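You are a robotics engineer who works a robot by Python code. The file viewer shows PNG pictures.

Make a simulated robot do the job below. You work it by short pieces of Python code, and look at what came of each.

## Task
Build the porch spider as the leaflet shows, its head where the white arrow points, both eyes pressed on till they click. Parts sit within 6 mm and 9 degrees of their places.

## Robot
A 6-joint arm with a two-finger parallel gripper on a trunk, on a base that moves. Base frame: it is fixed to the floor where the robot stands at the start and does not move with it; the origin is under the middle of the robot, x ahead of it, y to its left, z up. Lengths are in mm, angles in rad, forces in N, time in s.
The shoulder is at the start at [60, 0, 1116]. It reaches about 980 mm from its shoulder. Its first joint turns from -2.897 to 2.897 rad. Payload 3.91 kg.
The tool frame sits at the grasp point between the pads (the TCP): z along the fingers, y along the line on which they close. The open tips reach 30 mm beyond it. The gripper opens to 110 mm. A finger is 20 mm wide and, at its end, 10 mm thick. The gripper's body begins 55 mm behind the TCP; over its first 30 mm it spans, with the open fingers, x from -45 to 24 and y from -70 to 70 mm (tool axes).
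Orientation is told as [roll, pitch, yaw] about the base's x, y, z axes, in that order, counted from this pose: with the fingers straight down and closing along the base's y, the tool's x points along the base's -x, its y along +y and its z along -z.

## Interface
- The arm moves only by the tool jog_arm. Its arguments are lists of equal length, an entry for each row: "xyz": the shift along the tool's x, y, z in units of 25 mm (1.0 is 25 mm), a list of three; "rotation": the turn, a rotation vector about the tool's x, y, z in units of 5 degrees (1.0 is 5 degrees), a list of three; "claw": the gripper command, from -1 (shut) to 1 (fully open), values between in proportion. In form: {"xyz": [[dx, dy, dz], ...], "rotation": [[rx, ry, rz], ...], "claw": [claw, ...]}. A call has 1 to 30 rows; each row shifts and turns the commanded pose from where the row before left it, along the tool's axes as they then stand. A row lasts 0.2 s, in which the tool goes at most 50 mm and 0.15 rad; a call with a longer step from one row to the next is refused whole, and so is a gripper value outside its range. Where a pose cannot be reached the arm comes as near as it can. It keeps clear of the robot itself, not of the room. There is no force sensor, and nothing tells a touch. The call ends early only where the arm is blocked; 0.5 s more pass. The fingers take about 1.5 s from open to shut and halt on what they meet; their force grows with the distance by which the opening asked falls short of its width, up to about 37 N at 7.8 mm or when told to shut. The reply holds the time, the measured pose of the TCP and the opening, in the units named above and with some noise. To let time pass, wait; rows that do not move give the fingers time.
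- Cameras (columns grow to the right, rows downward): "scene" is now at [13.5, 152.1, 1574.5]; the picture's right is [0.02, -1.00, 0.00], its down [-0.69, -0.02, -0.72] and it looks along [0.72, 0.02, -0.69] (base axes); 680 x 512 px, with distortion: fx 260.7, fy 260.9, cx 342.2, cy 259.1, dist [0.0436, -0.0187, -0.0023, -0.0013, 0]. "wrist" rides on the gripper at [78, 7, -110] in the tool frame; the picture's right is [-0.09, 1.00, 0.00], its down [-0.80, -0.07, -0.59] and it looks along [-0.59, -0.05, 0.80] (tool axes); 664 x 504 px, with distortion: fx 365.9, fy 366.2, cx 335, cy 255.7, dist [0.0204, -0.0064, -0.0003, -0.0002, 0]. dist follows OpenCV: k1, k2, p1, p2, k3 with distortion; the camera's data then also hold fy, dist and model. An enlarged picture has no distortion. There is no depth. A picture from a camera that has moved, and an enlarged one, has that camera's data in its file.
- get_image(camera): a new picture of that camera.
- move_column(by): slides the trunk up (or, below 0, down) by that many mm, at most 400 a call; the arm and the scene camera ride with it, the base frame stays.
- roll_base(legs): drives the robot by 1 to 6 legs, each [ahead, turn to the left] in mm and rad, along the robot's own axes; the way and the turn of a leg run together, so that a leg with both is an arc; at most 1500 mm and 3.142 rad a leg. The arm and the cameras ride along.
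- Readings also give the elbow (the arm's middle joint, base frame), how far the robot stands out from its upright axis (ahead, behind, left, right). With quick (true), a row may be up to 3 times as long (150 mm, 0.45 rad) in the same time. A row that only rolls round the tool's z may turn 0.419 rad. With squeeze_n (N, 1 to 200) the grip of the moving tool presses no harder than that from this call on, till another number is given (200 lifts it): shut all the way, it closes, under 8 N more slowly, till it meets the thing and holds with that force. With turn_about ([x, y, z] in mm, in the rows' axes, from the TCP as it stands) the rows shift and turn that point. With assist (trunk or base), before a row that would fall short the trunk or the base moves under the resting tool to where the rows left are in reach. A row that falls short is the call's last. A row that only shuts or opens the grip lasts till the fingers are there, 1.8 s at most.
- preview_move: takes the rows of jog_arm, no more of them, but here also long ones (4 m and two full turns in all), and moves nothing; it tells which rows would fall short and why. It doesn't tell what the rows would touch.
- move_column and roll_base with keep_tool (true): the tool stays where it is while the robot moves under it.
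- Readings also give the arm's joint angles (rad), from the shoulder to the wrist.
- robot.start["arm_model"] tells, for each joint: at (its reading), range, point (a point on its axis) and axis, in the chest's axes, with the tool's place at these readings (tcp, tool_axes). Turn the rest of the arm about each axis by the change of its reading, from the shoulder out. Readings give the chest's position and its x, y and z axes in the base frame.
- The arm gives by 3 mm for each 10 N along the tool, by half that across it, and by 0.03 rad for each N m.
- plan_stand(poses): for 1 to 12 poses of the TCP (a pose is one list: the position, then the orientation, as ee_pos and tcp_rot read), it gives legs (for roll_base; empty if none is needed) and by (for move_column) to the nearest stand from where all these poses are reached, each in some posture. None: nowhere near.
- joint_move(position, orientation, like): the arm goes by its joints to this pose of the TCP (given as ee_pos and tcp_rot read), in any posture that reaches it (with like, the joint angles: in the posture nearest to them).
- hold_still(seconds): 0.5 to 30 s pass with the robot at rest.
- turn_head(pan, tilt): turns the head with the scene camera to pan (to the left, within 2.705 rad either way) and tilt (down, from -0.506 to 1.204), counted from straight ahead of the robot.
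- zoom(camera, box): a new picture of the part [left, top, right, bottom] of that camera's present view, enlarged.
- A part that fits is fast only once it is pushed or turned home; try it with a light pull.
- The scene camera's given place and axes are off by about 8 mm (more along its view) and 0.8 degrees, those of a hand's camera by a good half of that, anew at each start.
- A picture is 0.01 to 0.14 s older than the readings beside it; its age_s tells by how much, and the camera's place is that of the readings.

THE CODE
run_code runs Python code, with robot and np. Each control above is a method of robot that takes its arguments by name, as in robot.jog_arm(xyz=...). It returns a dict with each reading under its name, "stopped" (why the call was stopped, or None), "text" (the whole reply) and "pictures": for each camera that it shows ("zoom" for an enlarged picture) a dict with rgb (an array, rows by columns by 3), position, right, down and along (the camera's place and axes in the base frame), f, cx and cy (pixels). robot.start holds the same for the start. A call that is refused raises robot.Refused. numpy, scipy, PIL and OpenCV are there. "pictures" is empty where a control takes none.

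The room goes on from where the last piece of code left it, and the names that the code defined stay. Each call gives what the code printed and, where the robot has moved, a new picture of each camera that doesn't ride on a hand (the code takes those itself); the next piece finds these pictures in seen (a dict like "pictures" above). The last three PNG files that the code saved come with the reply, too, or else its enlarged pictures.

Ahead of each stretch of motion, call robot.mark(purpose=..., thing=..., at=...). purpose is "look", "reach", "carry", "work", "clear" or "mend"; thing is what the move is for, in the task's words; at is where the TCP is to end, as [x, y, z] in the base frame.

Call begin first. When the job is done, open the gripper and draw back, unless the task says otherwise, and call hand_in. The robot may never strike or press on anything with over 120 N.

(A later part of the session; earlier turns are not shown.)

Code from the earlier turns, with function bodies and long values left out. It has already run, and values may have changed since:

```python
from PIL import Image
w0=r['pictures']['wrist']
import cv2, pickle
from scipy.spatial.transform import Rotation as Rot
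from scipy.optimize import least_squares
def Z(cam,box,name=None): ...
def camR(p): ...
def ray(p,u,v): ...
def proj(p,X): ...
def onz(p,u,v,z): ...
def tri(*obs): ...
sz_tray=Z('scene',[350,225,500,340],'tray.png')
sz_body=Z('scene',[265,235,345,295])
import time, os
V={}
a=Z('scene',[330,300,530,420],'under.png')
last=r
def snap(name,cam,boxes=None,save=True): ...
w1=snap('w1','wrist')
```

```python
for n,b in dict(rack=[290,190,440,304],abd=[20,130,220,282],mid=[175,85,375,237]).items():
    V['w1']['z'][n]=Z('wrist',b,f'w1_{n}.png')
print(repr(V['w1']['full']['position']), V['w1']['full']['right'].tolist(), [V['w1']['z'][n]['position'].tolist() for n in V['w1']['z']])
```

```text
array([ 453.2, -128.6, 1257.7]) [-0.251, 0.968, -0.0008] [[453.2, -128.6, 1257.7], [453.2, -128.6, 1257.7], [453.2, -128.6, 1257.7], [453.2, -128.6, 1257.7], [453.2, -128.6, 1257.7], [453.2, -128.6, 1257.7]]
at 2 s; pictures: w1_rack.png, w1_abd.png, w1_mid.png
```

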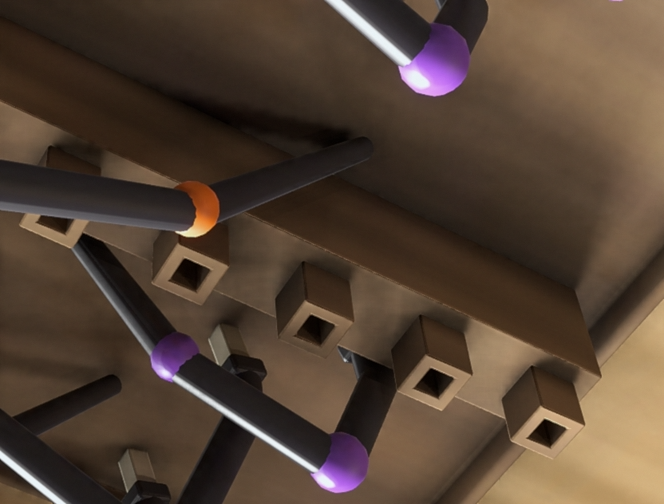

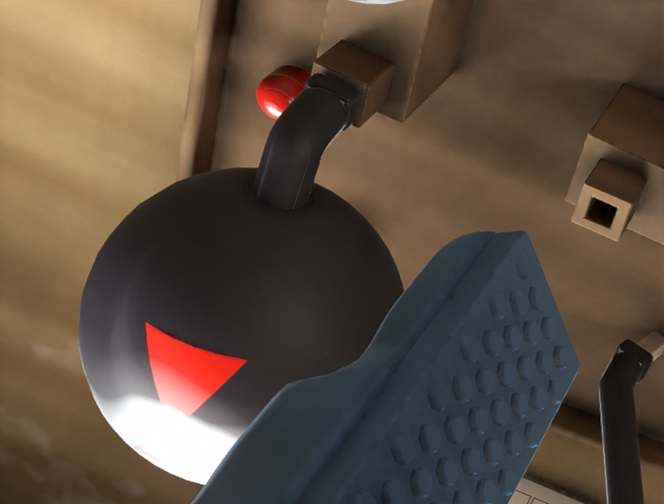

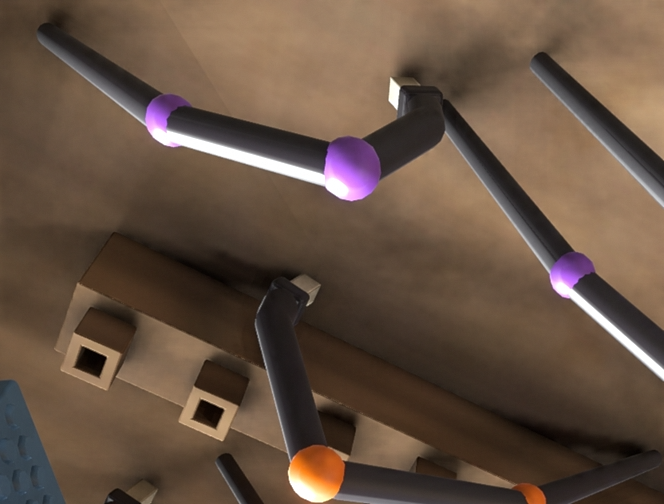

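```python
def rays(p,uv):
    uv=np.atleast_2d(np.array(uv,float))
    fx=p['f'];fy=p.get('fy',fx)
    if p.get('dist') is not None:
        K=np.array([[fx,0,p['cx']],[0,fy,p['cy']],[0,0,1.]])
        xy=cv2.undistortPoints(uv[:,None,:],K,np.array(p['dist'],float))[:,0]
    else: xy=(uv-[p['cx'],p['cy']])/[fx,fy]
    d=np.c_[xy,np.ones(len(xy))]
    return d/np.linalg.norm(d,axis=1)[:,None]   # camera axes
def colmask(rgb,col):
    f=rgb.astype(float);R,G,B=f[...,0],f[...,1],f[...,2]
    if col=='P': return (B-G>22)&(R-G>8)
    if col=='O': return (R-B>70)&(R>1.45*G)&(G>1.25*B-10)&(R>2.2*B)|((R>235)&(R-B>90)&(R-G>35))
    if col=='R': return (R>2.2*G)&(R>2.2*B)&(R>60)
rng=np.random.default_rng(0)
def ballfit(p,u,v,col,rmax=60):
    m=colmask(p['rgb'],col).astype(np.uint8)
    m=cv2.morphologyEx(m,cv2.MORPH_OPEN,np.ones((2,2),np.uint8),anchor=(0,0)) if False else m
    yy,xx=np.mgrid[:m.shape[0],:m.shape[1]]
    m[(xx-u)**2+(yy-v)**2>rmax**2]=0
    n,lab,st,cen=cv2.connectedComponentsWithStats(m)
    if n<2: return None
    k=1+np.argmax(st[1:,4]/(1+(np.hypot(cen[1:,0]-u,cen[1:,1]-v)/15)**2))
    c=max(cv2.findContours((lab==k).astype(np.uint8),cv2.RETR_EXTERNAL,cv2.CHAIN_APPROX_NONE)[0],key=len)[:,0].astype(float)
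    c=c[(c[:,0]>0)&(c[:,1]>0)&(c[:,0]<m.shape[1]-1)&(c[:,1]<m.shape[0]-1)]
    d=rays(p,c);best=None
    for it in range(600):
        i=rng.choice(len(d),3,replace=False)
        try: a=np.linalg.solve(d[i],np.ones(3))
        except: continue
        na=np.linalg.norm(a)
        if na<=1: continue
        th=np.arccos(1/na);a/=na
        e=(np.arccos(np.clip(d@a,-1,1))-th)*p['f']
        tol=max(0.9,0.03*th*p['f'])
        if th*p['f']>rmax: continue
        sc=(abs(e)<tol).sum()-3*(e>tol*1.5).sum()
        if best is None or sc>best[0]: best=(sc,abs(e)<tol)
    inl=best[1]
    a=np.linalg.lstsq(d[inl],np.ones(inl.sum()),rcond=None)[0];na=np.linalg.norm(a);th=np.arccos(1/na)+0.5/p['f'];a/=na
    uv=np.array([a[0]/a[2]*p['f']+p['cx'],a[1]/a[2]*p.get('fy',p['f'])+p['cy']])
    return uv,th,inl.mean()
OBS=[]  # (view, zoomname, point name, u, v, angular radius or None)
def addballs(view,zn,D,rmax=45):
    p=V[view]['z'][zn]
    for n,(u,v) in D.items():
        f=ballfit(p,u,v,n[0],rmax)
        print(view,zn,n,f[0],np.array([u,v]),round(f[1]*p['f'],1),round(f[2],2))
        OBS.append((view,zn,n,f[0][0],f[0][1],f[1]))
def addpts(view,zn,D):
    for n,(u,v) in D.items(): OBS.append((view,zn,n,u,v,None))
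addballs('s0','far',dict(O4k=(291,76),O4a=(406,143),O2k=(276,146),O2a=(398,215),O3k=(531,151),O3a=(383,173),O1k=(478,286),O1a=(321,307),P4k=(190,209),P4a=(284,247),P2k=(250,383),P2a=(352,437),P1k=(193,434),P1a=(300,481),P3k=(514,451),P3a=(615,467)),28)
addballs('s1','far',dict(O4k=(339,71),O4a=(452,170),O2k=(307,144),O2a=(425,246),O3a=(417,194),O1a=(315,326),P4k=(197,181),P4a=(289,246)),28)
addballs('s1','near',dict(P2k=(271,75),P2a=(378,172),P1k=(190,117),P1a=(303,207),P3k=(580,257)),32)
addballs('w0','a',dict(P3k=(559,403),P3a=(404,389)),32)
addballs('w0','b',dict(P2a=(337,394),P1a=(453,319)),35)
addballs('w1','near',dict(P3k=(41,186),P2a=(286,304),P2k=(436,434),P1a=(420,235),P1k=(588,354)))
addballs('w1','far',dict(O1k=(277,76),O1a=(481,105),O3k=(86,291),O3a=(284,299),O2a=(295,231),O2k=(461,363),O4a=(231,336),P4a=(467,213),P4k=(589,291)),36)
addballs('w1','mid',dict(P3a=(168,120)),36)
```

```text
s0 far O4k [290.37  75.98] [291  76] 13.9 0.71
s0 far O4a [405.47 142.01] [406 143] 11.7 0.61
s0 far O2k [275.52 145.37] [276 146] 14.5 0.6
s0 far O2a [396.55 214.32] [398 215] 12.0 0.65
s0 far O3k [529.02 150.32] [531 151] 14.4 0.59
s0 far O3a [383.29 172.02] [383 173] 10.7 0.63
s0 far O1k [475.75 285.96] [478 286] 16.0 0.53
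s0 far O1a [321.25 306.85] [321 307] 13.5 0.62
s0 far P4k [189.63 208.25] [190 209] 14.5 0.66
s0 far P4a [282.76 246.32] [284 247] 12.1 0.57
s0 far P2k [250.52 382.54] [250 383] 16.5 0.61
s0 far P2a [350.81 436.2 ] [352 437] 13.6 0.62
s0 far P1k [193.21 433.46] [193 434] 16.6 0.64
s0 far P1a [298.7  479.96] [300 481] 13.8 0.63
s0 far P3k [513.39 450.45] [514 451] 16.5 0.79
s0 far P3a [612.49 466.23] [615 467] 13.2 0.58
s1 far O4k [338.39  71.41] [339  71] 12.7 0.8
s1 far O4a [450.37 166.94] [452 170] 10.6 0.65
s1 far O2k [306.12 143.23] [307 144] 13.7 0.61
s1 far O2a [422.82 244.91] [425 246] 11.3 0.64
s1 far O3a [417.35 193.73] [417 194] 10.0 0.57
s1 far O1a [315.37 326.73] [315 326] 11.8 0.65
s1 far P4k [197.25 181.48] [197 181] 13.4 0.71
s1 far P4a [288.01 244.74] [289 246] 11.0 0.63
s1 near P2k [271.54  75.2 ] [271  75] 16.8 0.66
s1 near P2a [376.87 170.1 ] [378 172] 13.6 0.64
s1 near P1k [190.76 116.53] [190 117] 17.1 0.7
s1 near P1a [301.83 204.46] [303 207] 14.0 0.65
s1 near P3k [579.85 256.83] [580 257] 16.3 0.82
w0 a P3k [555.98 403.97] [559 403] 22.4 0.66
w0 a P3a [407.03 390.21] [404 389] 18.4 0.51
w0 b P2a [336.38 394.54] [337 394] 21.8 0.42
w0 b P1a [453.3 320.2] [453 319] 22.0 0.43
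w1 near P3k [ 39.27 187.49] [ 41 186] 31.9 0.65
w1 near P2a [285.53 306.04] [286 304] 24.8 0.59
w1 near P2k [434.81 435.07] [436 434] 29.8 0.73
w1 near P1a [420.35 236.75] [420 235] 24.9 0.71
w1 near P1k [586.68 353.96] [588 354] 29.9 0.74
w1 far O1k [276.96  74.92] [277  76] 26.4 0.6
w1 far O1a [479.44 105.78] [481 105] 20.7 0.58
w1 far O3k [ 86.85 290.21] [ 86 291] 22.1 0.59
w1 far O3a [282.9  299.69] [284 299] 17.6 0.59
w1 far O2a [296.47 232.93] [295 231] 18.5 0.57
w1 far O2k [459.97 363.51] [461 363] 23.3 0.52
w1 far O4a [232.08 337.45] [231 336] 16.5 0.51
w1 far P4a [467.05 215.17] [467 213] 18.1 0.58
w1 far P4k [587.24 291.92] [589 291] 21.7 0.75
w1 mid P3a [169.77 119.94] [168 120] 22.4 0.58
at 2 s; pictures: none, as the robot has not moved
```

```python
for n,b in dict(fL=[110,185,230,276],fR=[445,158,565,249]).items():
    V['w1']['z'][n]=Z('wrist',b,f'w1_{n}.png')
Rt=lambda rpy: Rot.from_euler('xyz',rpy).as_matrix()@np.diag([-1.,1,-1])
R1=Rt(last['tcp_rot']);p1=np.array(last['ee_pos'])
print((w1['position']-p1)@R1, camR(w1)@R1)
R0=Rt(robot.start['tcp_rot']);p0=np.array(robot.start['ee_pos'])
np.set_printoptions(precision=4)
print((w0['position']-p0)@R0, camR(w0)@R0)
print((w1['position']-p1)@R1, camR(w1)@R1)
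np.set_printoptions(precision=2)
for n,y in (('fL',-55),('fR',55)):
    print(n,proj(V['w1']['z'][n],[p1+R1@np.array([x,y+np.sign(y)*t,30]) for x,t in ((10,0),(-10,0),(10,10))]))
```

```text
[  78.19    5.95 -109.99] [[-0.09  1.    0.  ]
 [-0.8  -0.07 -0.59]
 [-0.59 -0.05  0.8 ]]
[  79.1       5.6904 -109.6057] [[-0.0878  0.9961 -0.0008]
 [-0.8009 -0.071  -0.5945]
 [-0.5923 -0.0515  0.8042]]
[  78.1916    5.9469 -109.9941] [[-0.0892  0.996   0.0018]
 [-0.8014 -0.0706 -0.5939]
 [-0.5914 -0.0544  0.8045]]
fL [[536.16  76.9 ]
 [607.54 293.01]
 [409.42  87.15]]
fR [[138.67 108.28]
 [106.51 341.16]
 [276.81  97.11]]
at 2 s; pictures: w1_fL.png, w1_fR.png
```

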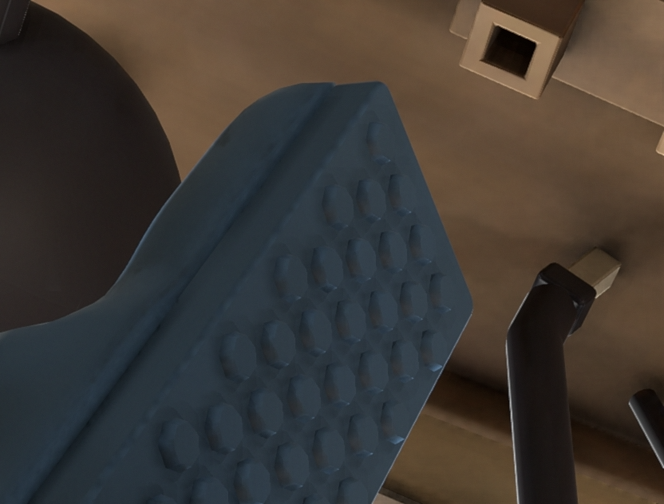

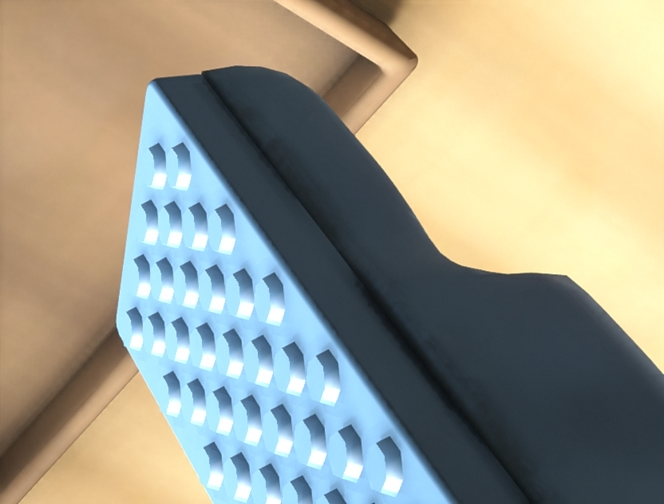

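```python
OBS=[]
addpts('s0','far',dict(O4k=(291,76),O4a=(406,142.5),O2k=(276,145.5),O2a=(397.5,214.5),O3k=(530.5,150.5),O3a=(383,172),O1k=(477.5,286),O1a=(321,307),P4k=(190,208.5),P4a=(283,246.5),P2k=(250.5,382.5),P2a=(351,436.5),P1k=(193,433.5),P1a=(299,480),P3k=(513.5,450.5),P3a=(613,466.5),
  r0=(73.5,244),r1=(145.5,257),r2=(218.5,270),r3=(293.5,284.5),r5=(446,312.5),r6=(524,327.5),r7=(604,342.5)))
addpts('s1','far',dict(O4k=(339,71),O4a=(451,168),O2k=(307,143.5),O2a=(424,245.5),O3a=(418,194),O1a=(315.5,326.5),P4k=(197.5,181.5),P4a=(288.5,245),r0=(67.5,183),r1=(138.5,217),r2=(213,253),r3=(290,290.5),r7=(635,453)))
addpts('s1','near',dict(P2k=(271.5,75),P2a=(377.5,171),P1k=(190.5,117),P1a=(302,205.5),P3k=(580,257)))
addpts('w0','a',dict(P3k=(558,403.5),P3a=(406,389.5),hR=(154,454),hL=(228,461),trayNR=(76,40)))
addpts('w0','b',dict(P2a=(337,394.5),P1a=(453.3,320)))
addpts('w1','near',dict(P3k=(40,187),P2a=(286,305),P2k=(435,434.5),P1a=(420,236),P1k=(587.5,354)))
addpts('w1','far',dict(O1k=(277,75.5),O1a=(480,105.5),O3k=(86.5,290.5),O3a=(283,299.5),O2a=(296,232),O2k=(460.5,363.5),O4a=(232,337),P4a=(467,214),P4k=(588,291.5)))
addpts('w1','mid',dict(P3a=(169,120),r7=(89.5,360),r6=(208.5,414.5)))
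addpts('w1','rack',dict(r3=(189,274),r2=(315.5,328.5),r1=(434,382),r0=(546,432)))
addpts('w1','left',dict(hR=(232,167),hL=(346,222)))
addpts('s0','right',dict(hL=(315,314.5),hR=(374,325.5)))
bs0=[(249,294),(329,271),(383,246),(408,204),(398,165),(362,121),(285,138),(232,163),(206,204),(211,245)]
V['s0']['z']['body0']=sz_body;V['s0']['z']['tray']=sz_tray
addpts('s0','body0',{f'b{i}':q for i,q in enumerate(bs0)})
addpts('s1','body',{f'b{i}':q for i,q in enumerate([(256.5,276),(343.5,274.5),(404.5,259.5),(442,220.5),(441.5,174),(416,115),(337,117),(279,130.5),(241.5,167),(235.5,213)])})
addpts('s0','tray',dict(trayNR=(650,482)))
V['s0']['z']['under']=a;V['w0']['z']['under']=b
addpts('s0','under',dict(floor1=(413,401),floor2=(440,410)))
addpts('w0','under',dict(floor1=(229,140),floor2=(192,134)))
DEL={'scene':np.zeros(6),'wrist':np.zeros(6)}
def corr(p,d,dv=None):
    q=dict(p);R=camR(p);U,_,Vt=np.linalg.svd(R);R=U@Vt
    if dv is not None: d=d+dv
    Rn=Rot.from_rotvec(d[3:]).as_matrix().T@R
    q['position']=np.array(p['position'])+R.T@d[:3]
    q['right'],q['down'],q['along']=Rn
    return q
names=sorted({o[2] for o in OBS});views=sorted({o[0] for o in OBS})
X0=[]
for n in names:
    ob=[(V[o[0]]['z'][o[1]],o[3],o[4]) for o in OBS if o[2]==n]
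    X0.append(tri(*ob)[0] if len(ob)>1 else onz(*ob[0],900))
X0=np.array(X0)
HEp=np.array([78.4,6.3,-109.8]);HER=(camR(w0)@R0+camR(w1)@R1)/2
def toolcam(p):
    q=dict(p);q['position']=HEp;q['right'],q['down'],q['along']=HER;return q
FING=[('fL',(10,-55,30),(386,82)),('fL',(-10,-55,30),(474,312)),('fR',(10,55,30),(149,79)),('fR',(-10,55,30),(115,335))]
def res(x,usef):
    D={'scene':x[:6],'wrist':x[6:12]};dv=x[12:12+6*len(views)].reshape(-1,6);X=x[12+6*len(views):-3].reshape(-1,3);g=x[-3:]
    out=[]
    C={}
    for o in OBS:
        k=(o[0],o[1])
        if k not in C: C[k]=corr(V[o[0]]['z'][o[1]],D[V[o[0]]['cam']],dv[views.index(o[0])])
        s=3 if o[2][:2] in('fl','tr') else 1
        out.append((proj(C[k],X[names.index(o[2])])[0]-o[3:5])/s)
    out+= [D['scene']/[5,5,9,.009,.009,.009],D['wrist']/[3,3,6,.005,.005,.005],(dv/[.4,.4,.4,.001,.001,.001]).ravel()]
    ix=lambda L:X[[names.index(n) for n in L],2]
    for L in (['r0','r1','r2','r3','r6','r7'],['P1k','P2k','P3k','P4k'],['O1k','O2k','O3k'],['P1a','P2a','P3a','P4a'],['O1a','O2a','O3a','O4a'],[f'b{i}' for i in range(10)],['hL','hR']):
        z=ix(L);out.append((z-z.mean())/0.3)
    out.append(ix(['floor1','floor2'])/3)
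    out.append(g/[.5,1.5,2])
    if usef:
        for zn,P,uv in FING:
            P=np.array(P,float)+[np.sign(P[0])*g[0],np.sign(P[1])*g[1],g[2]]
            out.append((proj(corr(toolcam(V['w1']['z'][zn]),D['wrist']),P)[0]-uv)/4)
    return np.concatenate(out)
for usef in (0,1):
    s=least_squares(res,np.r_[np.zeros(12+6*len(views)),X0.ravel(),0,0,0],args=(usef,),x_scale='jac',loss='soft_l1')
    x=s.x;print('cost',s.cost,len(s.fun),'scene',x[:3],np.degrees(x[3:6]),'wrist',x[6:9],np.degrees(x[9:12]),'g',x[-3:])
    print(x[12:12+6*len(views)].reshape(-1,6)*[1,1,1,1e3,1e3,1e3])
    X=x[12+6*len(views):-3].reshape(-1,3)
    print({n:X[i].round(1).tolist() for i,n in enumerate(names)})
    print(s.fun[-8:])
```

```text
Traceback (most recent call last):
  File "code18", line 35, in <module>
    X0.append(tri(*ob)[0] if len(ob)>1 else onz(*ob[0],900))
              ~~~^^^^^
  File "code6", line 33, in tri
    o,d=ray(p,u,v);M=np.eye(3)-np.outer(d,d);A+=M;b+=M@o;rs.append((o,M))
        ~~~^^^^^^^
  File "code6", line 14, in ray
    fx=p['f'];fy=p.get('fy',fx)
       ~^^^^^
TypeError: list indices must be integers or slices, not str
at 2 s; pictures: none, as the robot has not moved
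```

```python
q=Z('wrist',[200,70,460,230]);q=dict(q)
for k in('position','right','down','along'): q[k]=w0[k]
q['rgb']=np.array(Image.open('under2.png'));V['w0']['z']['under']=q
print(type(V['s0']['z']['under']))
X0=[]
for n in names:
    ob=[(V[o[0]]['z'][o[1]],o[3],o[4]) for o in OBS if o[2]==n]
    X0.append(tri(*ob)[0] if len(ob)>1 else onz(*ob[0],900))
X0=np.array(X0)
HEp=np.array([78.4,6.3,-109.8]);HER=(camR(w0)@R0+camR(w1)@R1)/2
def toolcam(p):
    q=dict(p);q['position']=HEp;q['right'],q['down'],q['along']=HER;return q
FING=[('fL',(10,-55,30),(386,82)),('fL',(-10,-55,30),(474,312)),('fR',(10,55,30),(149,79)),('fR',(-10,55,30),(115,335))]
def res(x,usef):
    D={'scene':x[:6],'wrist':x[6:12]};dv=x[12:12+6*len(views)].reshape(-1,6);X=x[12+6*len(views):-3].reshape(-1,3);g=x[-3:]
    out=[]
    C={}
    for o in OBS:
        k=(o[0],o[1])
        if k not in C: C[k]=corr(V[o[0]]['z'][o[1]],D[V[o[0]]['cam']],dv[views.index(o[0])])
        s=3 if o[2][:2] in('fl','tr') else 1
        out.append((proj(C[k],X[names.index(o[2])])[0]-o[3:5])/s)
    out+= [D['scene']/[5,5,9,.009,.009,.009],D['wrist']/[3,3,6,.005,.005,.005],(dv/[.4,.4,.4,.001,.001,.001]).ravel()]
    ix=lambda L:X[[names.index(n) for n in L],2]
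    for L in (['r0','r1','r2','r3','r6','r7'],['P1k','P2k','P3k','P4k'],['O1k','O2k','O3k'],['P1a','P2a','P3a','P4a'],['O1a','O2a','O3a','O4a'],[f'b{i}' for i in range(10)],['hL','hR']):
        z=ix(L);out.append((z-z.mean())/0.3)
    out.append(ix(['floor1','floor2'])/3)
    out.append(g/[.5,1.5,2])
    if usef:
        for zn,P,uv in FING:
            P=np.array(P,float)+[np.sign(P[0])*g[0],np.sign(P[1])*g[1],g[2]]
            out.append((proj(corr(toolcam(V['w1']['z'][zn]),D['wrist']),P)[0]-uv)/4)
    return np.concatenate(out)
for usef in (0,1):
    s=least_squares(res,np.r_[np.zeros(12+6*len(views)),X0.ravel(),0,0,0],args=(usef,),x_scale='jac',loss='soft_l1',max_nfev=40)
    x=s.x;print('cost',s.cost,len(s.fun),'scene',x[:3],np.degrees(x[3:6]),'wrist',x[6:9],np.degrees(x[9:12]),'g',x[-3:])
    print(x[12:12+6*len(views)].reshape(-1,6)*[1,1,1,1e3,1e3,1e3])
    X=x[12+6*len(views):-3].reshape(-1,3)
    print({n:X[i].round(1).tolist() for i,n in enumerate(names)})
    print(s.fun[-8:])
```

```text
<class 'dict'>
cost 62.29999091073509 270 scene [ -8.26  -1.07 -27.04] [ 0.07 -0.14  0.51] wrist [-0.11 -1.12  3.  ] [-0.53 -0.41  0.72] g [0. 0. 0.]
[[-0.15  0.01 -0.02 -1.54 -0.15 -1.52]
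 [ 0.09 -0.02  0.    2.36  0.02  6.21]
 [-0.27  0.17  0.02 -0.62 -1.95 -0.16]
 [ 0.26 -0.31 -0.    0.4   0.93  0.37]]
{'O1a': [689.7, -71.9, 895.3], 'O1k': [669.8, -143.9, 931.8], 'O2a': [765.2, -128.6, 895.4], 'O2k': [784.9, -56.6, 931.7], 'O3a': [802.9, -128.1, 895.3], 'O3k': [779.9, -199.4, 931.8], 'O4a': [829.6, -146.5, 895.4], 'O4k': [885.0, -84.5, 900.2], 'P1a': [578.9, -44.4, 881.3], 'P1k': [594.8, 9.2, 898.7], 'P2a': [608.0, -76.0, 881.5], 'P2k': [629.9, -24.8, 898.7], 'P3a': [589.0, -206.3, 881.4], 'P3k': [584.2, -150.0, 898.8], 'P4a': [751.8, -62.7, 881.5], 'P4k': [765.8, -8.5, 898.8], 'b0': [733.8, 375.7, 829.4], 'b1': [748.7, 338.5, 829.4], 'b2': [766.9, 314.3, 829.4], 'b3': [796.7, 304.7, 829.4], 'b4': [825.6, 312.8, 829.4], 'b5': [859.7, 335.4, 829.3], 'b6': [845.5, 373.0, 829.4], 'b7': [826.4, 397.4, 829.4], 'b8': [796.4, 406.2, 829.3], 'b9': [767.1, 398.9, 829.3], 'floor1': [516.4, -416.8, 0.3], 'floor2': [504.3, -461.0, 0.2], 'hL': [583.0, -276.7, 917.4], 'hR': [575.7, -304.2, 917.5], 'r0': [756.4, 57.5, 878.3], 'r1': [745.2, 16.9, 878.4], 'r2': [733.9, -23.8, 878.5], 'r3': [723.1, -64.8, 878.4], 'r5': [683.2, -138.4, 897.4], 'r6': [690.3, -186.9, 878.5], 'r7': [678.9, -227.9, 878.4], 'trayNR': [451.1, -321.2, 820.9]}
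[-0.03 -0.2   0.2   0.12  0.07  0.    0.    0.  ]
cost 37.94490564878724 278 scene [-10.25   1.37 -17.34] [ 0.06 -0.36  0.52] wrist [ 4.93 -2.22 12.8 ] [-0.61 -0.23  0.59] g [-0.08  0.73 -1.15]
[[-0.14  0.08 -0.14 -1.01 -0.38 -1.13]
 [ 0.13 -0.05  0.14  1.    0.16  1.51]
 [-0.12  0.07  0.07 -0.17 -0.65 -0.11]
 [ 0.07 -0.06 -0.05 -0.07  0.41  0.18]]
{'O1a': [693.1, -65.0, 888.5], 'O1k': [673.4, -136.8, 924.8], 'O2a': [768.7, -121.1, 888.6], 'O2k': [788.1, -49.3, 924.8], 'O3a': [806.3, -120.5, 888.5], 'O3k': [783.5, -191.7, 924.8], 'O4a': [833.0, -138.8, 888.6], 'O4k': [862.4, -70.2, 916.4], 'P1a': [582.4, -38.0, 875.0], 'P1k': [598.0, 15.5, 892.2], 'P2a': [611.4, -69.3, 875.1], 'P2k': [633.1, -18.2, 892.3], 'P3a': [593.0, -199.1, 875.0], 'P3k': [588.0, -143.1, 892.4], 'P4a': [754.8, -55.5, 875.1], 'P4k': [768.6, -1.5, 892.3], 'b0': [714.9, 375.1, 846.6], 'b1': [729.6, 339.2, 846.6], 'b2': [747.2, 315.8, 846.6], 'b3': [775.9, 306.6, 846.6], 'b4': [803.8, 314.6, 846.6], 'b5': [836.7, 336.6, 846.6], 'b6': [822.8, 372.9, 846.6], 'b7': [804.3, 396.4, 846.6], 'b8': [775.3, 404.8, 846.6], 'b9': [747.0, 397.6, 846.6], 'floor1': [521.4, -406.3, 0.3], 'floor2': [509.5, -450.0, 0.1], 'hL': [587.4, -269.4, 910.4], 'hR': [580.2, -296.7, 910.5], 'r0': [759.2, 64.4, 871.8], 'r1': [748.2, 23.9, 871.9], 'r2': [737.0, -16.8, 872.0], 'r3': [726.3, -57.7, 871.9], 'r5': [685.0, -130.3, 892.7], 'r6': [693.9, -179.4, 872.0], 'r7': [682.9, -220.4, 871.9], 'trayNR': [456.9, -314.3, 813.2]}
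[-0.43 -0.38  0.6  -0.02  0.03  0.44  0.04 -0.14]
at 2 s; pictures: 041_zoom.png
```

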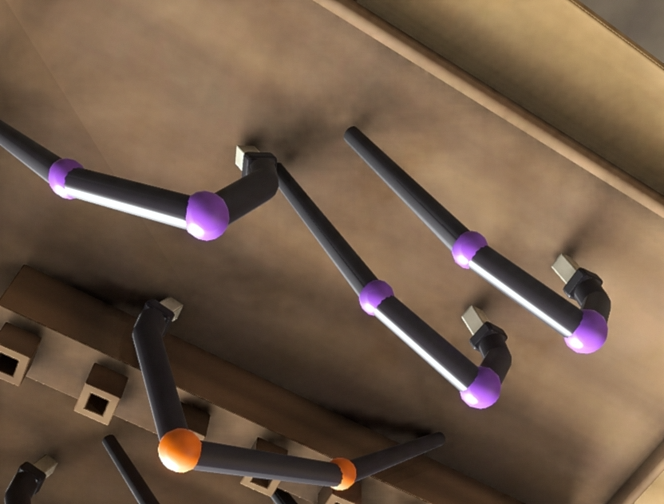

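```python
s=least_squares(res,s.x,args=(1,),x_scale='jac',method='lm');x=s.x
print('cost',s.cost,'scene',x[:3],np.degrees(x[3:6]),'wrist',x[6:9],np.degrees(x[9:12]),'g',x[-3:])
cov=np.linalg.pinv(s.jac.T@s.jac);print(np.sqrt(np.diag(cov))[:12]*np.tile([1,1,1,57,57,57],2))
DEL={'scene':x[:6].copy(),'wrist':x[6:12].copy()}
DV={v:x[12+6*i:18+6*i].copy() for i,v in enumerate(views)}
PT={n:x[12+6*len(views):-3].reshape(-1,3)[i] for i,n in enumerate(names)}
print({n:PT[n].round(1).tolist() for n in names})
def C(view,zn=None):
    v=V[view];return corr(v['z'][zn] if zn else v['full'],DEL[v['cam']],DV.get(view))
for n,ob in dict(Ppeg=[('w1','near',551,254),('s0','near',128,289),('s1','near',127,197)],Pcol=[('w1','near',584,286),('s0','near',120,266),('s1','near',121,171)],
   Phip=[('w1','near',603,312),('s0','near',118,240),('s1','near',124,143)],Pfoot=[('w1','near',250,69),('s0','near',346,339),('s1','near',378,341)],
   Opeg=[('w1','mid',310,286),('s0','near',426,198),('s1','near',519,190)],Ocol=[('w1','mid',288,298),('s0','near',441,183),('s1','near',549,180)],
   Ohip=[('w1','mid',277,320),('s0','near',451,165),('s1','near',571,168)],Ofoot=[('w1','rack',366,149),('s0','near',163,143),('s1','near',203,26)],
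   abd=[('w1','abd',242,330),('s0','right',318,131)],eye1=[('w1','abd',287,92),('s0','right',337,281),('w0','a',90,465)],stalk=[('w1','abd',283,196),('s0','right',324,197)],
   acol=[('w1','abd',331,102),('s0','right',313,260)]).items():
    X,e=tri(*[(C(v,z),u,w) for v,z,u,w in ob]);PT[n]=X;print(n,X,e)
print('eye2',onz(C('s0','right'),283,215,812))
```

```text
cost 41.15318955873422 scene [ -7.5   -0.84 -16.2 ] [-0.14 -0.56  0.62] wrist [ 4.25 -2.12 14.01] [-0.49 -0.01  0.6 ] g [-0.15  0.32 -0.97]
[1.89 2.41 2.93 0.15 0.15 0.12 0.5  1.07 2.77 0.14 0.16 0.1 ]
{'O1a': [692.1, -63.9, 887.9], 'O1k': [672.6, -135.8, 924.1], 'O2a': [767.3, -119.8, 888.0], 'O2k': [786.5, -48.2, 924.0], 'O3a': [804.6, -119.0, 887.8], 'O3k': [781.9, -190.2, 924.1], 'O4a': [831.1, -137.2, 888.0], 'O4k': [856.7, -67.8, 918.1], 'P1a': [581.6, -37.2, 874.8], 'P1k': [597.1, 16.2, 892.1], 'P2a': [610.6, -68.4, 874.9], 'P2k': [632.1, -17.4, 892.1], 'P3a': [592.3, -197.8, 874.6], 'P3k': [587.2, -142.0, 892.2], 'P4a': [753.2, -54.3, 874.8], 'P4k': [766.8, -0.5, 892.1], 'b0': [699.7, 370.9, 862.5], 'b1': [714.1, 335.8, 862.5], 'b2': [731.2, 313.0, 862.5], 'b3': [759.1, 304.0, 862.5], 'b4': [786.3, 311.8, 862.5], 'b5': [818.3, 333.3, 862.5], 'b6': [804.7, 368.7, 862.5], 'b7': [786.8, 391.7, 862.5], 'b8': [758.6, 399.9, 862.5], 'b9': [731.1, 392.9, 862.5], 'floor1': [519.5, -402.2, 0.4], 'floor2': [507.7, -445.4, 0.1], 'hL': [587.3, -268.2, 909.0], 'hR': [580.1, -295.5, 909.1], 'r0': [757.6, 65.3, 871.6], 'r1': [746.6, 24.8, 871.7], 'r2': [735.5, -15.8, 871.7], 'r3': [724.8, -56.6, 871.7], 'r5': [1125.8, -316.2, 442.3], 'r6': [692.6, -177.9, 871.7], 'r7': [681.4, -218.7, 871.7], 'trayNR': [457.8, -313.0, 812.6]}
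Ppeg [599.5   23.52 806.17] [0.31 0.73 0.93]
Pcol [600.    30.83 826.7 ] [0.76 0.22 0.7 ]
Phip [601.54  33.78 846.68] [1.12 0.61 0.97]
Pfoot [565.54 -90.2  809.37] [0.57 0.64 0.18]
Opeg [ 665.38 -154.76  811.02] [0.3  0.94 0.96]
Ocol [ 664.99 -160.98  825.86] [0.4  1.29 1.59]
Ohip [ 664.68 -162.97  842.51] [1.6  1.7  1.63]
Ofoot [704.96  -4.93 814.12] [0.77 1.61 0.88]
abd [ 740.33 -326.83  897.15] [0.86 0.86]
eye1 [ 693.07 -347.26  814.75] [1.03 2.21 1.53]
stalk [ 681.16 -306.75  901.56] [0.61 0.61]
acol [ 664.03 -306.    867.63] [0.69 0.69]
eye2 [ 753.6  -337.19  812.  ]
at 2 s; pictures: none, as the robot has not moved
```

```python
LIB=r'''
from scipy.ndimage import map_coordinates
def unit(v): 
    v=np.asarray(v,float);return v/np.linalg.norm(v,axis=-1,keepdims=True)
def Rz(a): c,s=np.cos(a),np.sin(a);return np.array([[c,-s,0],[s,c,0],[0,0,1.]])
def Ry(a): c,s=np.cos(a),np.sin(a);return np.array([[c,0,s],[0,1,0],[-s,0,c]])
def Rx(a): c,s=np.cos(a),np.sin(a);return np.array([[1,0,0],[0,c,-s],[0,s,c]])
def Rv(v): return cv2.Rodrigues(np.asarray(v,float).reshape(3,1))[0]
def rv(R): return Rot.from_matrix(R).as_rotvec()
def cr(a,b): return np.array([a[1]*b[2]-a[2]*b[1],a[2]*b[0]-a[0]*b[2],a[0]*b[1]-a[1]*b[0]])
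I3=np.eye(3)
A_=lambda *a: np.array(a,float)
def xf(prims,R,t):
    o=[]
    for p in prims:
        k=p[0]
        if k=='sph': o.append((k,R@p[1]+t,p[2]))
        elif k=='cone': o.append((k,R@p[1]+t,R@p[2]+t)+tuple(p[3:]))
        elif k=='line': o.append((k,R@p[1]+t,R@p[2]+t))
        else: o.append((k,R@p[1]+t,R@p[2])+tuple(p[3:]))  # box, obox, ell, circ
    return o
_E=[]
for ax in range(3):
    for s1_ in(-1,1):
        for s2_ in(-1,1):
            for t_ in(-.65,-.22,.22,.65):
                q_=np.zeros(3);q_[ax]=t_;q_[(ax+1)%3]=s1_;q_[(ax+2)%3]=s2_;_E.append((q_,I3[ax]))
_EP=np.array([e[0] for e in _E]);_ET=np.array([e[1] for e in _E])
def contour(prims,o):
    P=[];T=[]
    for p in prims:
        k=p[0]
        if k in('sph','ell'):
            if k=='sph': M=I3*p[2];n=24
            else: M=p[2]*p[3];n=72
            q=np.linalg.solve(M,o-p[1]);d=np.linalg.norm(q);w=q/d
            u=cr(w,A_(.83,.41,.12));u/=np.linalg.norm(u);v=cr(w,u);a=np.arange(n)*2*np.pi/n
            c,s=np.cos(a)[:,None],np.sin(a)[:,None]
            P.append(p[1]+(w/d+np.sqrt(max(1-1/d/d,1e-6))*(c*u+s*v))@M.T);T.append((-s*u+c*v)@M.T)
        elif k=='circ':
            n=36;a=np.arange(n)*2*np.pi/n;c,s=np.cos(a)[:,None],np.sin(a)[:,None]
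            u=p[2][:,0]*p[3][0];v=p[2][:,1]*p[3][1]
            P.append(p[1]+c*u+s*v);T.append(-s*u+c*v)
        elif k=='cone':
            a,b,ra,rb=p[1:5];n=p[5] if len(p)>5 else 12
            ax=(b-a)/np.linalg.norm(b-a);e=o-a;e=e-ax*(e@ax);d=np.linalg.norm(e);e=e/d;sd=cr(ax,e)
            t=((np.arange(n)+.5)/n)[:,None];r=ra+(rb-ra)*t;k_=np.minimum(r/d,.99)
            for sg in(-1,1):
                P.append(a+(b-a)*t+r*(e*k_+sg*sd*np.sqrt(1-k_*k_)));T.append(np.tile(ax,(n,1)))
        elif k=='box':
            P.append(p[1]+(_EP*p[3])@p[2].T);T.append(_ET@p[2].T)
        elif k=='line':
            t=np.array([.18,.34,.5,.66,.82])[:,None];P.append(p[1]+(p[2]-p[1])*t);T.append(np.tile(p[2]-p[1],(5,1)))
    return np.concatenate(P),np.concatenate(T)
def segdist(o,P,a,b):
    d1=P-o;d2=b-a;r=o-a;A=(d1*d1).sum(1);E=d2@d2+1e-9;F=d2@r;Cc=d1@r;B=d1@d2
    s=np.clip((B*F-Cc*E)/(A*E-B*B+1e-9),0,1);t=np.clip((B*s+F)/E,0,1);s=np.clip((B*t-Cc)/A,0,1)
    return np.linalg.norm(o+d1*s[:,None]-a-d2*t[:,None],axis=1),t
def visible(P,o,prims):
    ok=np.ones(len(P),bool)
    for p in prims:
        k=p[0]
        if k=='sph': ok&=segdist(o,P,p[1],p[1]+1e-3)[0]>p[2]-.15
        elif k=='cone':
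            d,t=segdist(o,P,p[1],p[2]);ok&=d>p[3]+(p[4]-p[3])*t-.2
        elif k=='ell':
            Mi=np.linalg.inv(p[2]*p[3]);ok&=segdist(Mi@(o-p[1]),(P-p[1])@Mi.T,np.zeros(3),np.zeros(3)+1e-4)[0]>.99
        elif k in('box','obox'):
            h=np.array(p[3])-.12;oo=(o-p[1])@p[2];d=(P-p[1])@p[2]-oo;d[abs(d)<1e-9]=1e-9
            t1=(-h-oo)/d;t2=(h-oo)/d;lo=np.minimum(t1,t2).max(1);hi=np.maximum(t1,t2).min(1)
            ok&=~((lo<hi)&(lo<1)&(hi>0))
    return ok
def corr(p,d,dv=None):
    q=dict(p);R=camR(p);U,_,Vt=np.linalg.svd(R);R=U@Vt
    if dv is not None: d=d+dv
    q['position']=np.array(p['position'])+R.T@d[:3]
    q['right'],q['down'],q['along']=Rv(d[3:]).T@R
    return q
def C(view,zn=None):
    v=V[view];return corr(v['z'][zn] if zn else v['full'],PAR[v['cam']],PAR['dv_'+view])
def toolpose(view):
    v=V[view]
    if v['cam']!='wrist': return toolpose(v['tool'])
    q=corr(v['full'],PAR['dv_'+view]);R=camR(q).T@HER
    return R,q['position']-R@HEp
def gripprims(w,m=0):
    o=[('obox',A_(-10.5,0,-70),I3,A_(34.5+m,70+m,15+m))]
    for s in(-1,1):
        o.append(('obox',A_(0,s*(w/2+5.5),-12),I3,A_(10.5+m,5.5+m,42+m)))
        o.append(('obox',A_(0,s*(w/2+10),-28),I3,A_(12+m,10+m,30+m)))
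    return o
_img={}
def imgf(view,zn):
    k=(view,zn)
    if k not in _img:
        if len(_img)>30: _img.clear()
        p=V[view]['z'][zn] if zn else V[view]['full']
        _img[k]=cv2.GaussianBlur(np.sqrt(p['rgb'].astype(np.float32)+8)*16,(0,0),.8)
    return _img[k]
def occluders(view,objs):
    o=[p for n in objs for p in OBJ[n][1](view)]
    v=V[view];tv=view if v['cam']=='wrist' else v.get('tool')
    if tv: o+=xf(gripprims(V[tv].get('w',110),.7),*toolpose(tv))
    return o
def edgeterm(obj,view,zn,R,occ,gmin=2.0,sig=1.0):
    cam=C(view,zn);o=cam['position'];f=OBJ[obj][1]
    P,T=contour(f(view),o);uv=proj(cam,P);t=unit(proj(cam,P+unit(T)*.05)-uv+1e-9);n=np.c_[-t[:,1],t[:,0]]
    im=imgf(view,zn);H,W=im.shape[:2]
    ok=visible(P,o,occ)&(uv[:,0]>R+2)&(uv[:,1]>R+2)&(uv[:,0]<W-R-3)&(uv[:,1]<H-R-3)&((P-o)@cam['along']>10)
    i=np.where(ok)[0]
    if len(i)<3: return None
    s=np.arange(-R-1,R+1.01,.5)
    G=uv[i,None,None,:]+n[i,None,None,:]*s[None,:,None,None]+t[i,None,None,:]*np.array([-2,-1,0,1,2])[None,None,:,None]
    pr=np.stack([map_coordinates(im[...,c],[G[...,1],G[...,0]],order=1,mode='nearest').mean(2) for c in range(3)],2)
    g=np.linalg.norm(pr[:,2:]-pr[:,:-2],axis=2);s=s[1:-1]
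    pk=(g[:,1:-1]>=g[:,2:])&(g[:,1:-1]>=g[:,:-2])
    sc=np.sqrt(g[:,1:-1])*pk*np.exp(-.5*(s[1:-1]/(R*.8))**2);j=sc.argmax(1)+1;a=np.arange(len(i))
    g0,g1,g2=g[a,j-1],g[a,j],g[a,j+1];d=s[j]+.5*np.clip(.5*(g0-g2)/(g0-2*g1+g2-1e-9),-.5,.5)
    good=(g1>gmin)&(sc.max(1)>0);i=i[good];d=d[good]
    if len(i)<3: return None
    q=uv[i]+n[i]*d[:,None];nn=n[i];w=np.minimum(g1[good]/6,1)/sig
    def fn():
        c=C(view,zn);return ((proj(c,contour(f(view),c['position'])[0][i])-q)*nn).sum(1)*w
    deps=list(OBJ[obj][0])+[V[view]['cam'],'dv_'+view]
    if V[view].get('tool') and 'held' in OBJ[obj][2:]: deps.append('dv_'+V[view]['tool'])
    return dict(deps=deps,fn=fn,rob=max(.7,R/4),tag=(obj,view,zn),q=q)
def ptterm(fP,deps,view,zn,uv,sig=1.):
    return dict(deps=list(deps)+[V[view]['cam'],'dv_'+view],fn=lambda:(proj(C(view,zn),fP())-np.array(uv,float)).ravel()/sig,rob=3,tag=('pt',view,zn))
def solve(terms,free,iters=3):
    off={};n=0
    for k in free: off[k]=n;n+=len(PAR[k])
    for it in range(iters):
        H=np.zeros((n,n));g=np.zeros(n)
        for k in free:
            m,s=PRI[k];j=np.arange(len(PAR[k]))+off[k];H[j,j]+=1/s**2;g[j]+=(PAR[k]-m)/s**2
        for t in terms:
            r=t['fn']();J=[];ix=[]
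            for k in dict.fromkeys(t['deps']):
                if k not in off: continue
                for j in range(len(PAR[k])):
                    if PRI[k][1][j]<1e-6: continue
                    h=1e-5;PAR[k][j]+=h;J.append((t['fn']()-r)/h);PAR[k][j]-=h;ix.append(off[k]+j)
            if not ix: continue
            J=np.array(J).T;w=1/(1+(r/t['rob'])**2)*t.get('wt',1)
            H[np.ix_(ix,ix)]+=J.T@(J*w[:,None]);g[ix]+=J.T@(r*w)
        D=1/np.sqrt(np.diag(H));Hi=np.linalg.inv(H*D*D[:,None])*D*D[:,None];dx=-Hi@g
        for k in free: PAR[k]+=dx[off[k]:off[k]+len(PAR[k])]
    sd=np.sqrt(np.diag(Hi));return {k:sd[off[k]:off[k]+len(PAR[k])] for k in free}
def setpar(k,v,s,mean=None):
    PAR[k]=np.array(v,float);PRI[k]=(np.array(v if mean is None else mean,float),np.broadcast_to(np.array(s,float),PAR[k].shape).copy())
def fit(jobs,free,Rs=(8,5,3,2),extra=(),verbose=True,iters=2):
    # jobs: (view, zoom, objects to fit, further occluders)
    for R in Rs:
        terms=list(extra)
        for view,zn,objs,more in jobs:
            occ=occluders(view,list(objs)+list(more))
            for ob in objs:
                t=edgeterm(ob,view,zn,R,occ)
                if t: t['wt']=.4;terms.append(t)
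        sd=solve(terms,free,iters)
    if verbose:
        S={}
        for t in terms: S.setdefault(t['tag'][1:] if t['tag'][0]!='pt' else t['tag'],[]).append(t['fn']())
        print('; '.join(f"{'/'.join(map(str,k))}: n{len(np.concatenate(v))} med{np.median(abs(np.concatenate(v))):.2f}" for k,v in S.items()))
    return sd
def draw(view,zn,objs,name=None,more=(),scale=1.5,crop=None):
    cam=C(view,zn);im=cam['rgb'].copy();im=(255*(im/255.)**.75).astype(np.uint8)
    im=cv2.resize(im,None,fx=scale,fy=scale,interpolation=cv2.INTER_CUBIC);occ=occluders(view,list(objs)+list(more))
    for ob in objs:
        P,T=contour(OBJ[ob][1](view),cam['position']);ok=visible(P,cam['position'],occ)
        for u,v in proj(cam,P[ok]) if ok.any() else []:
            if abs(u)<3000 and abs(v)<3000: cv2.circle(im,(int(((u+.5)*scale-.5)*16),int(((v+.5)*scale-.5)*16)),18,(0,255,0),-1,cv2.LINE_AA,4)
    if crop: im=im[int(crop[1]*scale):int(crop[3]*scale),int(crop[0]*scale):int(crop[2]*scale)]
    if name: Image.fromarray(im).save(name)
    return im
'''
open('lib.py','w').write(LIB);exec(LIB)
U,_,Vt=np.linalg.svd(HER);HER=U@Vt
PAR={};PRI={};OBJ={}
setpar('scene',DEL['scene'],[5,5,10,.009,.009,.009],np.zeros(6));setpar('wrist',DEL['wrist'],[3,3,8,.006,.006,.006],np.zeros(6))
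DVS=[.4,.4,.4,.001,.001,.001]
for v in views: setpar('dv_'+v,DV[v],DVS,np.zeros(6))
V['s0']['tool']='w0';V['s1']['tool']='w1'
def inplane(names_,k,a):
    d=unit((PT[a]-PT[k])*[1,1,0]);return {n:np.array([(PT[n]-PT[k])@d,(PT[n]-PT[k])@cr([0,0,1],d),PT[n][2]]) for n in names_}
print(inplane(['Ppeg','Pcol','Phip','P1k','P1a','Pfoot'],'P1k','P1a'))
print(inplane(['Opeg','Ocol','Ohip','O1k','O1a','Ofoot'],'O1k','O1a'))
```

```text
{'Ppeg': array([ -7.73,   0.2 , 806.17]), 'Pcol': array([-14.88,  -1.37, 826.7 ]), 'Phip': array([-18.15,  -0.72, 846.68]), 'P1k': array([  0.  ,   0.  , 892.08]), 'P1a': array([ 55.56,  -0.  , 874.76]), 'Pfoot': array([110.95,  -0.55, 809.37])}
{'Opeg': array([-20.2 ,   2.04, 811.02]), 'Ocol': array([-26.32,   0.79, 825.86]), 'Ohip': array([-28.32,   0.57, 842.51]), 'O1k': array([  0.  ,   0.  , 924.11]), 'O1a': array([ 74.42,   0.  , 887.92]), 'Ofoot': array([134.76,   2.95, 814.12])}
at 2 s; pictures: none, as the robot has not moved
```

```python
setpar('LS',[4,17,7,5,17, 7,7,6.3,6,5.3,4, 9.2,7.6],[1,3,1.5,2,4, 1,1,1,1,1,1,1,1])
setpar('shP',[36,60,82.4,24.6,112,-56],8);setpar('shO',[55,87,115,30,146,-62],8)
setpar('stP',[823.5,.35],[5,.1]);setpar('stO',[823.5,.33],[5,.1])
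def legprims(kind):
    a,L,c,h,hh,rf0,rf1,rt0,rt1,rs0,rs1,rk,ra=PAR['LS'];xk,zk,xa,za,xf_,zf=PAR['sh'+kind]
    K=A_(xk,0,zk);A=A_(xa,0,za);F=A_(xf_,0,zf);Hp=A_(0,0,hh)
    return [('box',A_(0,0,-L/2),I3,A_(a,a,L/2)),('box',A_(0,0,h/2),I3,A_(c,c,h/2)),('cone',A_(0,0,h),Hp,rf0,rf0,3),('cone',Hp,K,rf0,rf1,14),('sph',K,rk),
            ('cone',K,A,rt0,rt1,14),('sph',A,ra),('cone',A,F,rs0,rs1,14)]
def legpose(n):
    x,y,yaw=PAR[n];z,tl=PAR['st'+n[0]];return Rz(yaw)@Ry(-tl),A_(x,y,z)
def mkleg(n): OBJ[n]=([n,'st'+n[0],'sh'+n[0],'LS'],lambda view:xf(legprims(n[0]),*legpose(n)))
LEGS=['P1','P2','P3','P4','O1','O2','O3','O4']
PT['O4k']=onz(C('s0','far'),291,76,924.1)
for n in LEGS:
    d=unit((PT[n+'a']-PT[n+'k'])*[1,1,0]);o=PT[n+'k']-d*(13.5 if n[0]=='P' else 25.5)
    setpar(n,[o[0],o[1],np.arctan2(d[1],d[0])],[20,20,.3]);mkleg(n)
# sockets
setpar('SS',[8.5,4.6,20],[1,1,4])
def sockprims(c,yaw):
    o,i,h=PAR['SS'];R=Rz(yaw);q=[A_(i,i,0),A_(-i,i,0),A_(-i,-i,0),A_(i,-i,0)]
    return xf([('box',A_(0,0,-h/2),I3,A_(o,o,h/2))]+[('line',q[k],q[(k+1)%4]) for k in range(4)],R,np.array(c,float))
d=PT['r7']-PT['r0'];setpar('rack',[*PT['r0'],np.arctan2(d[1],d[0]),42.0],[20,20,20,.1,2])
def rackprims(view):
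    x,y,z,a,s=PAR['rack'];o=[]
    for k in range(8): o+=sockprims(A_(x+np.cos(a)*s*k,y+np.sin(a)*s*k,z),a)
    return o+[('obox',A_(x+np.cos(a)*s*3.5,y+np.sin(a)*s*3.5,z-20-23),Rz(a),A_(s*3.5+13,14,23))]
OBJ['rack']=(['rack','SS'],rackprims)
# point terms to start with
PTERMS=[]
for o in OBS:
    n=o[2]
    if n[:2] in LEGS: PTERMS.append(ptterm((lambda n=n:OBJ[n[:2]][1](None)[4 if n[2]=='k' else 6][1]),OBJ[n[:2]][0],o[0],o[1],o[3:5]))
def legpt(n,f):
    def g():
        R,t=legpose(n);return R@f()+t
    return g
for n,f,ob in [('P1',lambda:A_(0,0,-PAR['LS'][1]),[('w1','near',551,254),('s0','near',128,289),('s1','near',127,197)]),('P1',lambda:A_(0,0,3),[('w1','near',584,286),('s0','near',120,266),('s1','near',121,171)]),
   ('P1',lambda:A_(PAR['shP'][4],0,PAR['shP'][5]),[('w1','near',250,69),('s0','near',346,339),('s1','near',378,341)]),
   ('O1',lambda:A_(0,0,-PAR['LS'][1]),[('w1','mid',310,286),('s0','near',426,198),('s1','near',519,190)]),('O1',lambda:A_(0,0,3),[('w1','mid',288,298),('s0','near',441,183),('s1','near',549,180)]),
   ('O1',lambda:A_(PAR['shO'][4],0,PAR['shO'][5]),[('w1','rack',366,149),('s0','near',163,143),('s1','near',203,26)])]:
    for v,z,u,w in ob: PTERMS.append(ptterm(legpt(n,f),OBJ[n][0],v,z,(u,w),3))
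t0=time.time()
solve(PTERMS,LEGS+['shP','shO','stP','stO'],6)
print(PAR['shP'],PAR['shO'],PAR['stP'],PAR['stO'],time.time()-t0)
draw('w1','near',LEGS+['rack'],'d1.png');draw('w1','far',LEGS+['rack'],'d2.png');_=draw('s0','near',LEGS+['rack'],'d3.png')
```

```text
[ 38.14  59.89  83.87  23.91 111.55 -57.43] [ 56.24  87.68 115.41  30.3  149.36 -62.16] [822.36   0.37] [822.99   0.32] 0.9228055477142334
at 2 s; pictures: d1.png, d2.png, d3.png
```

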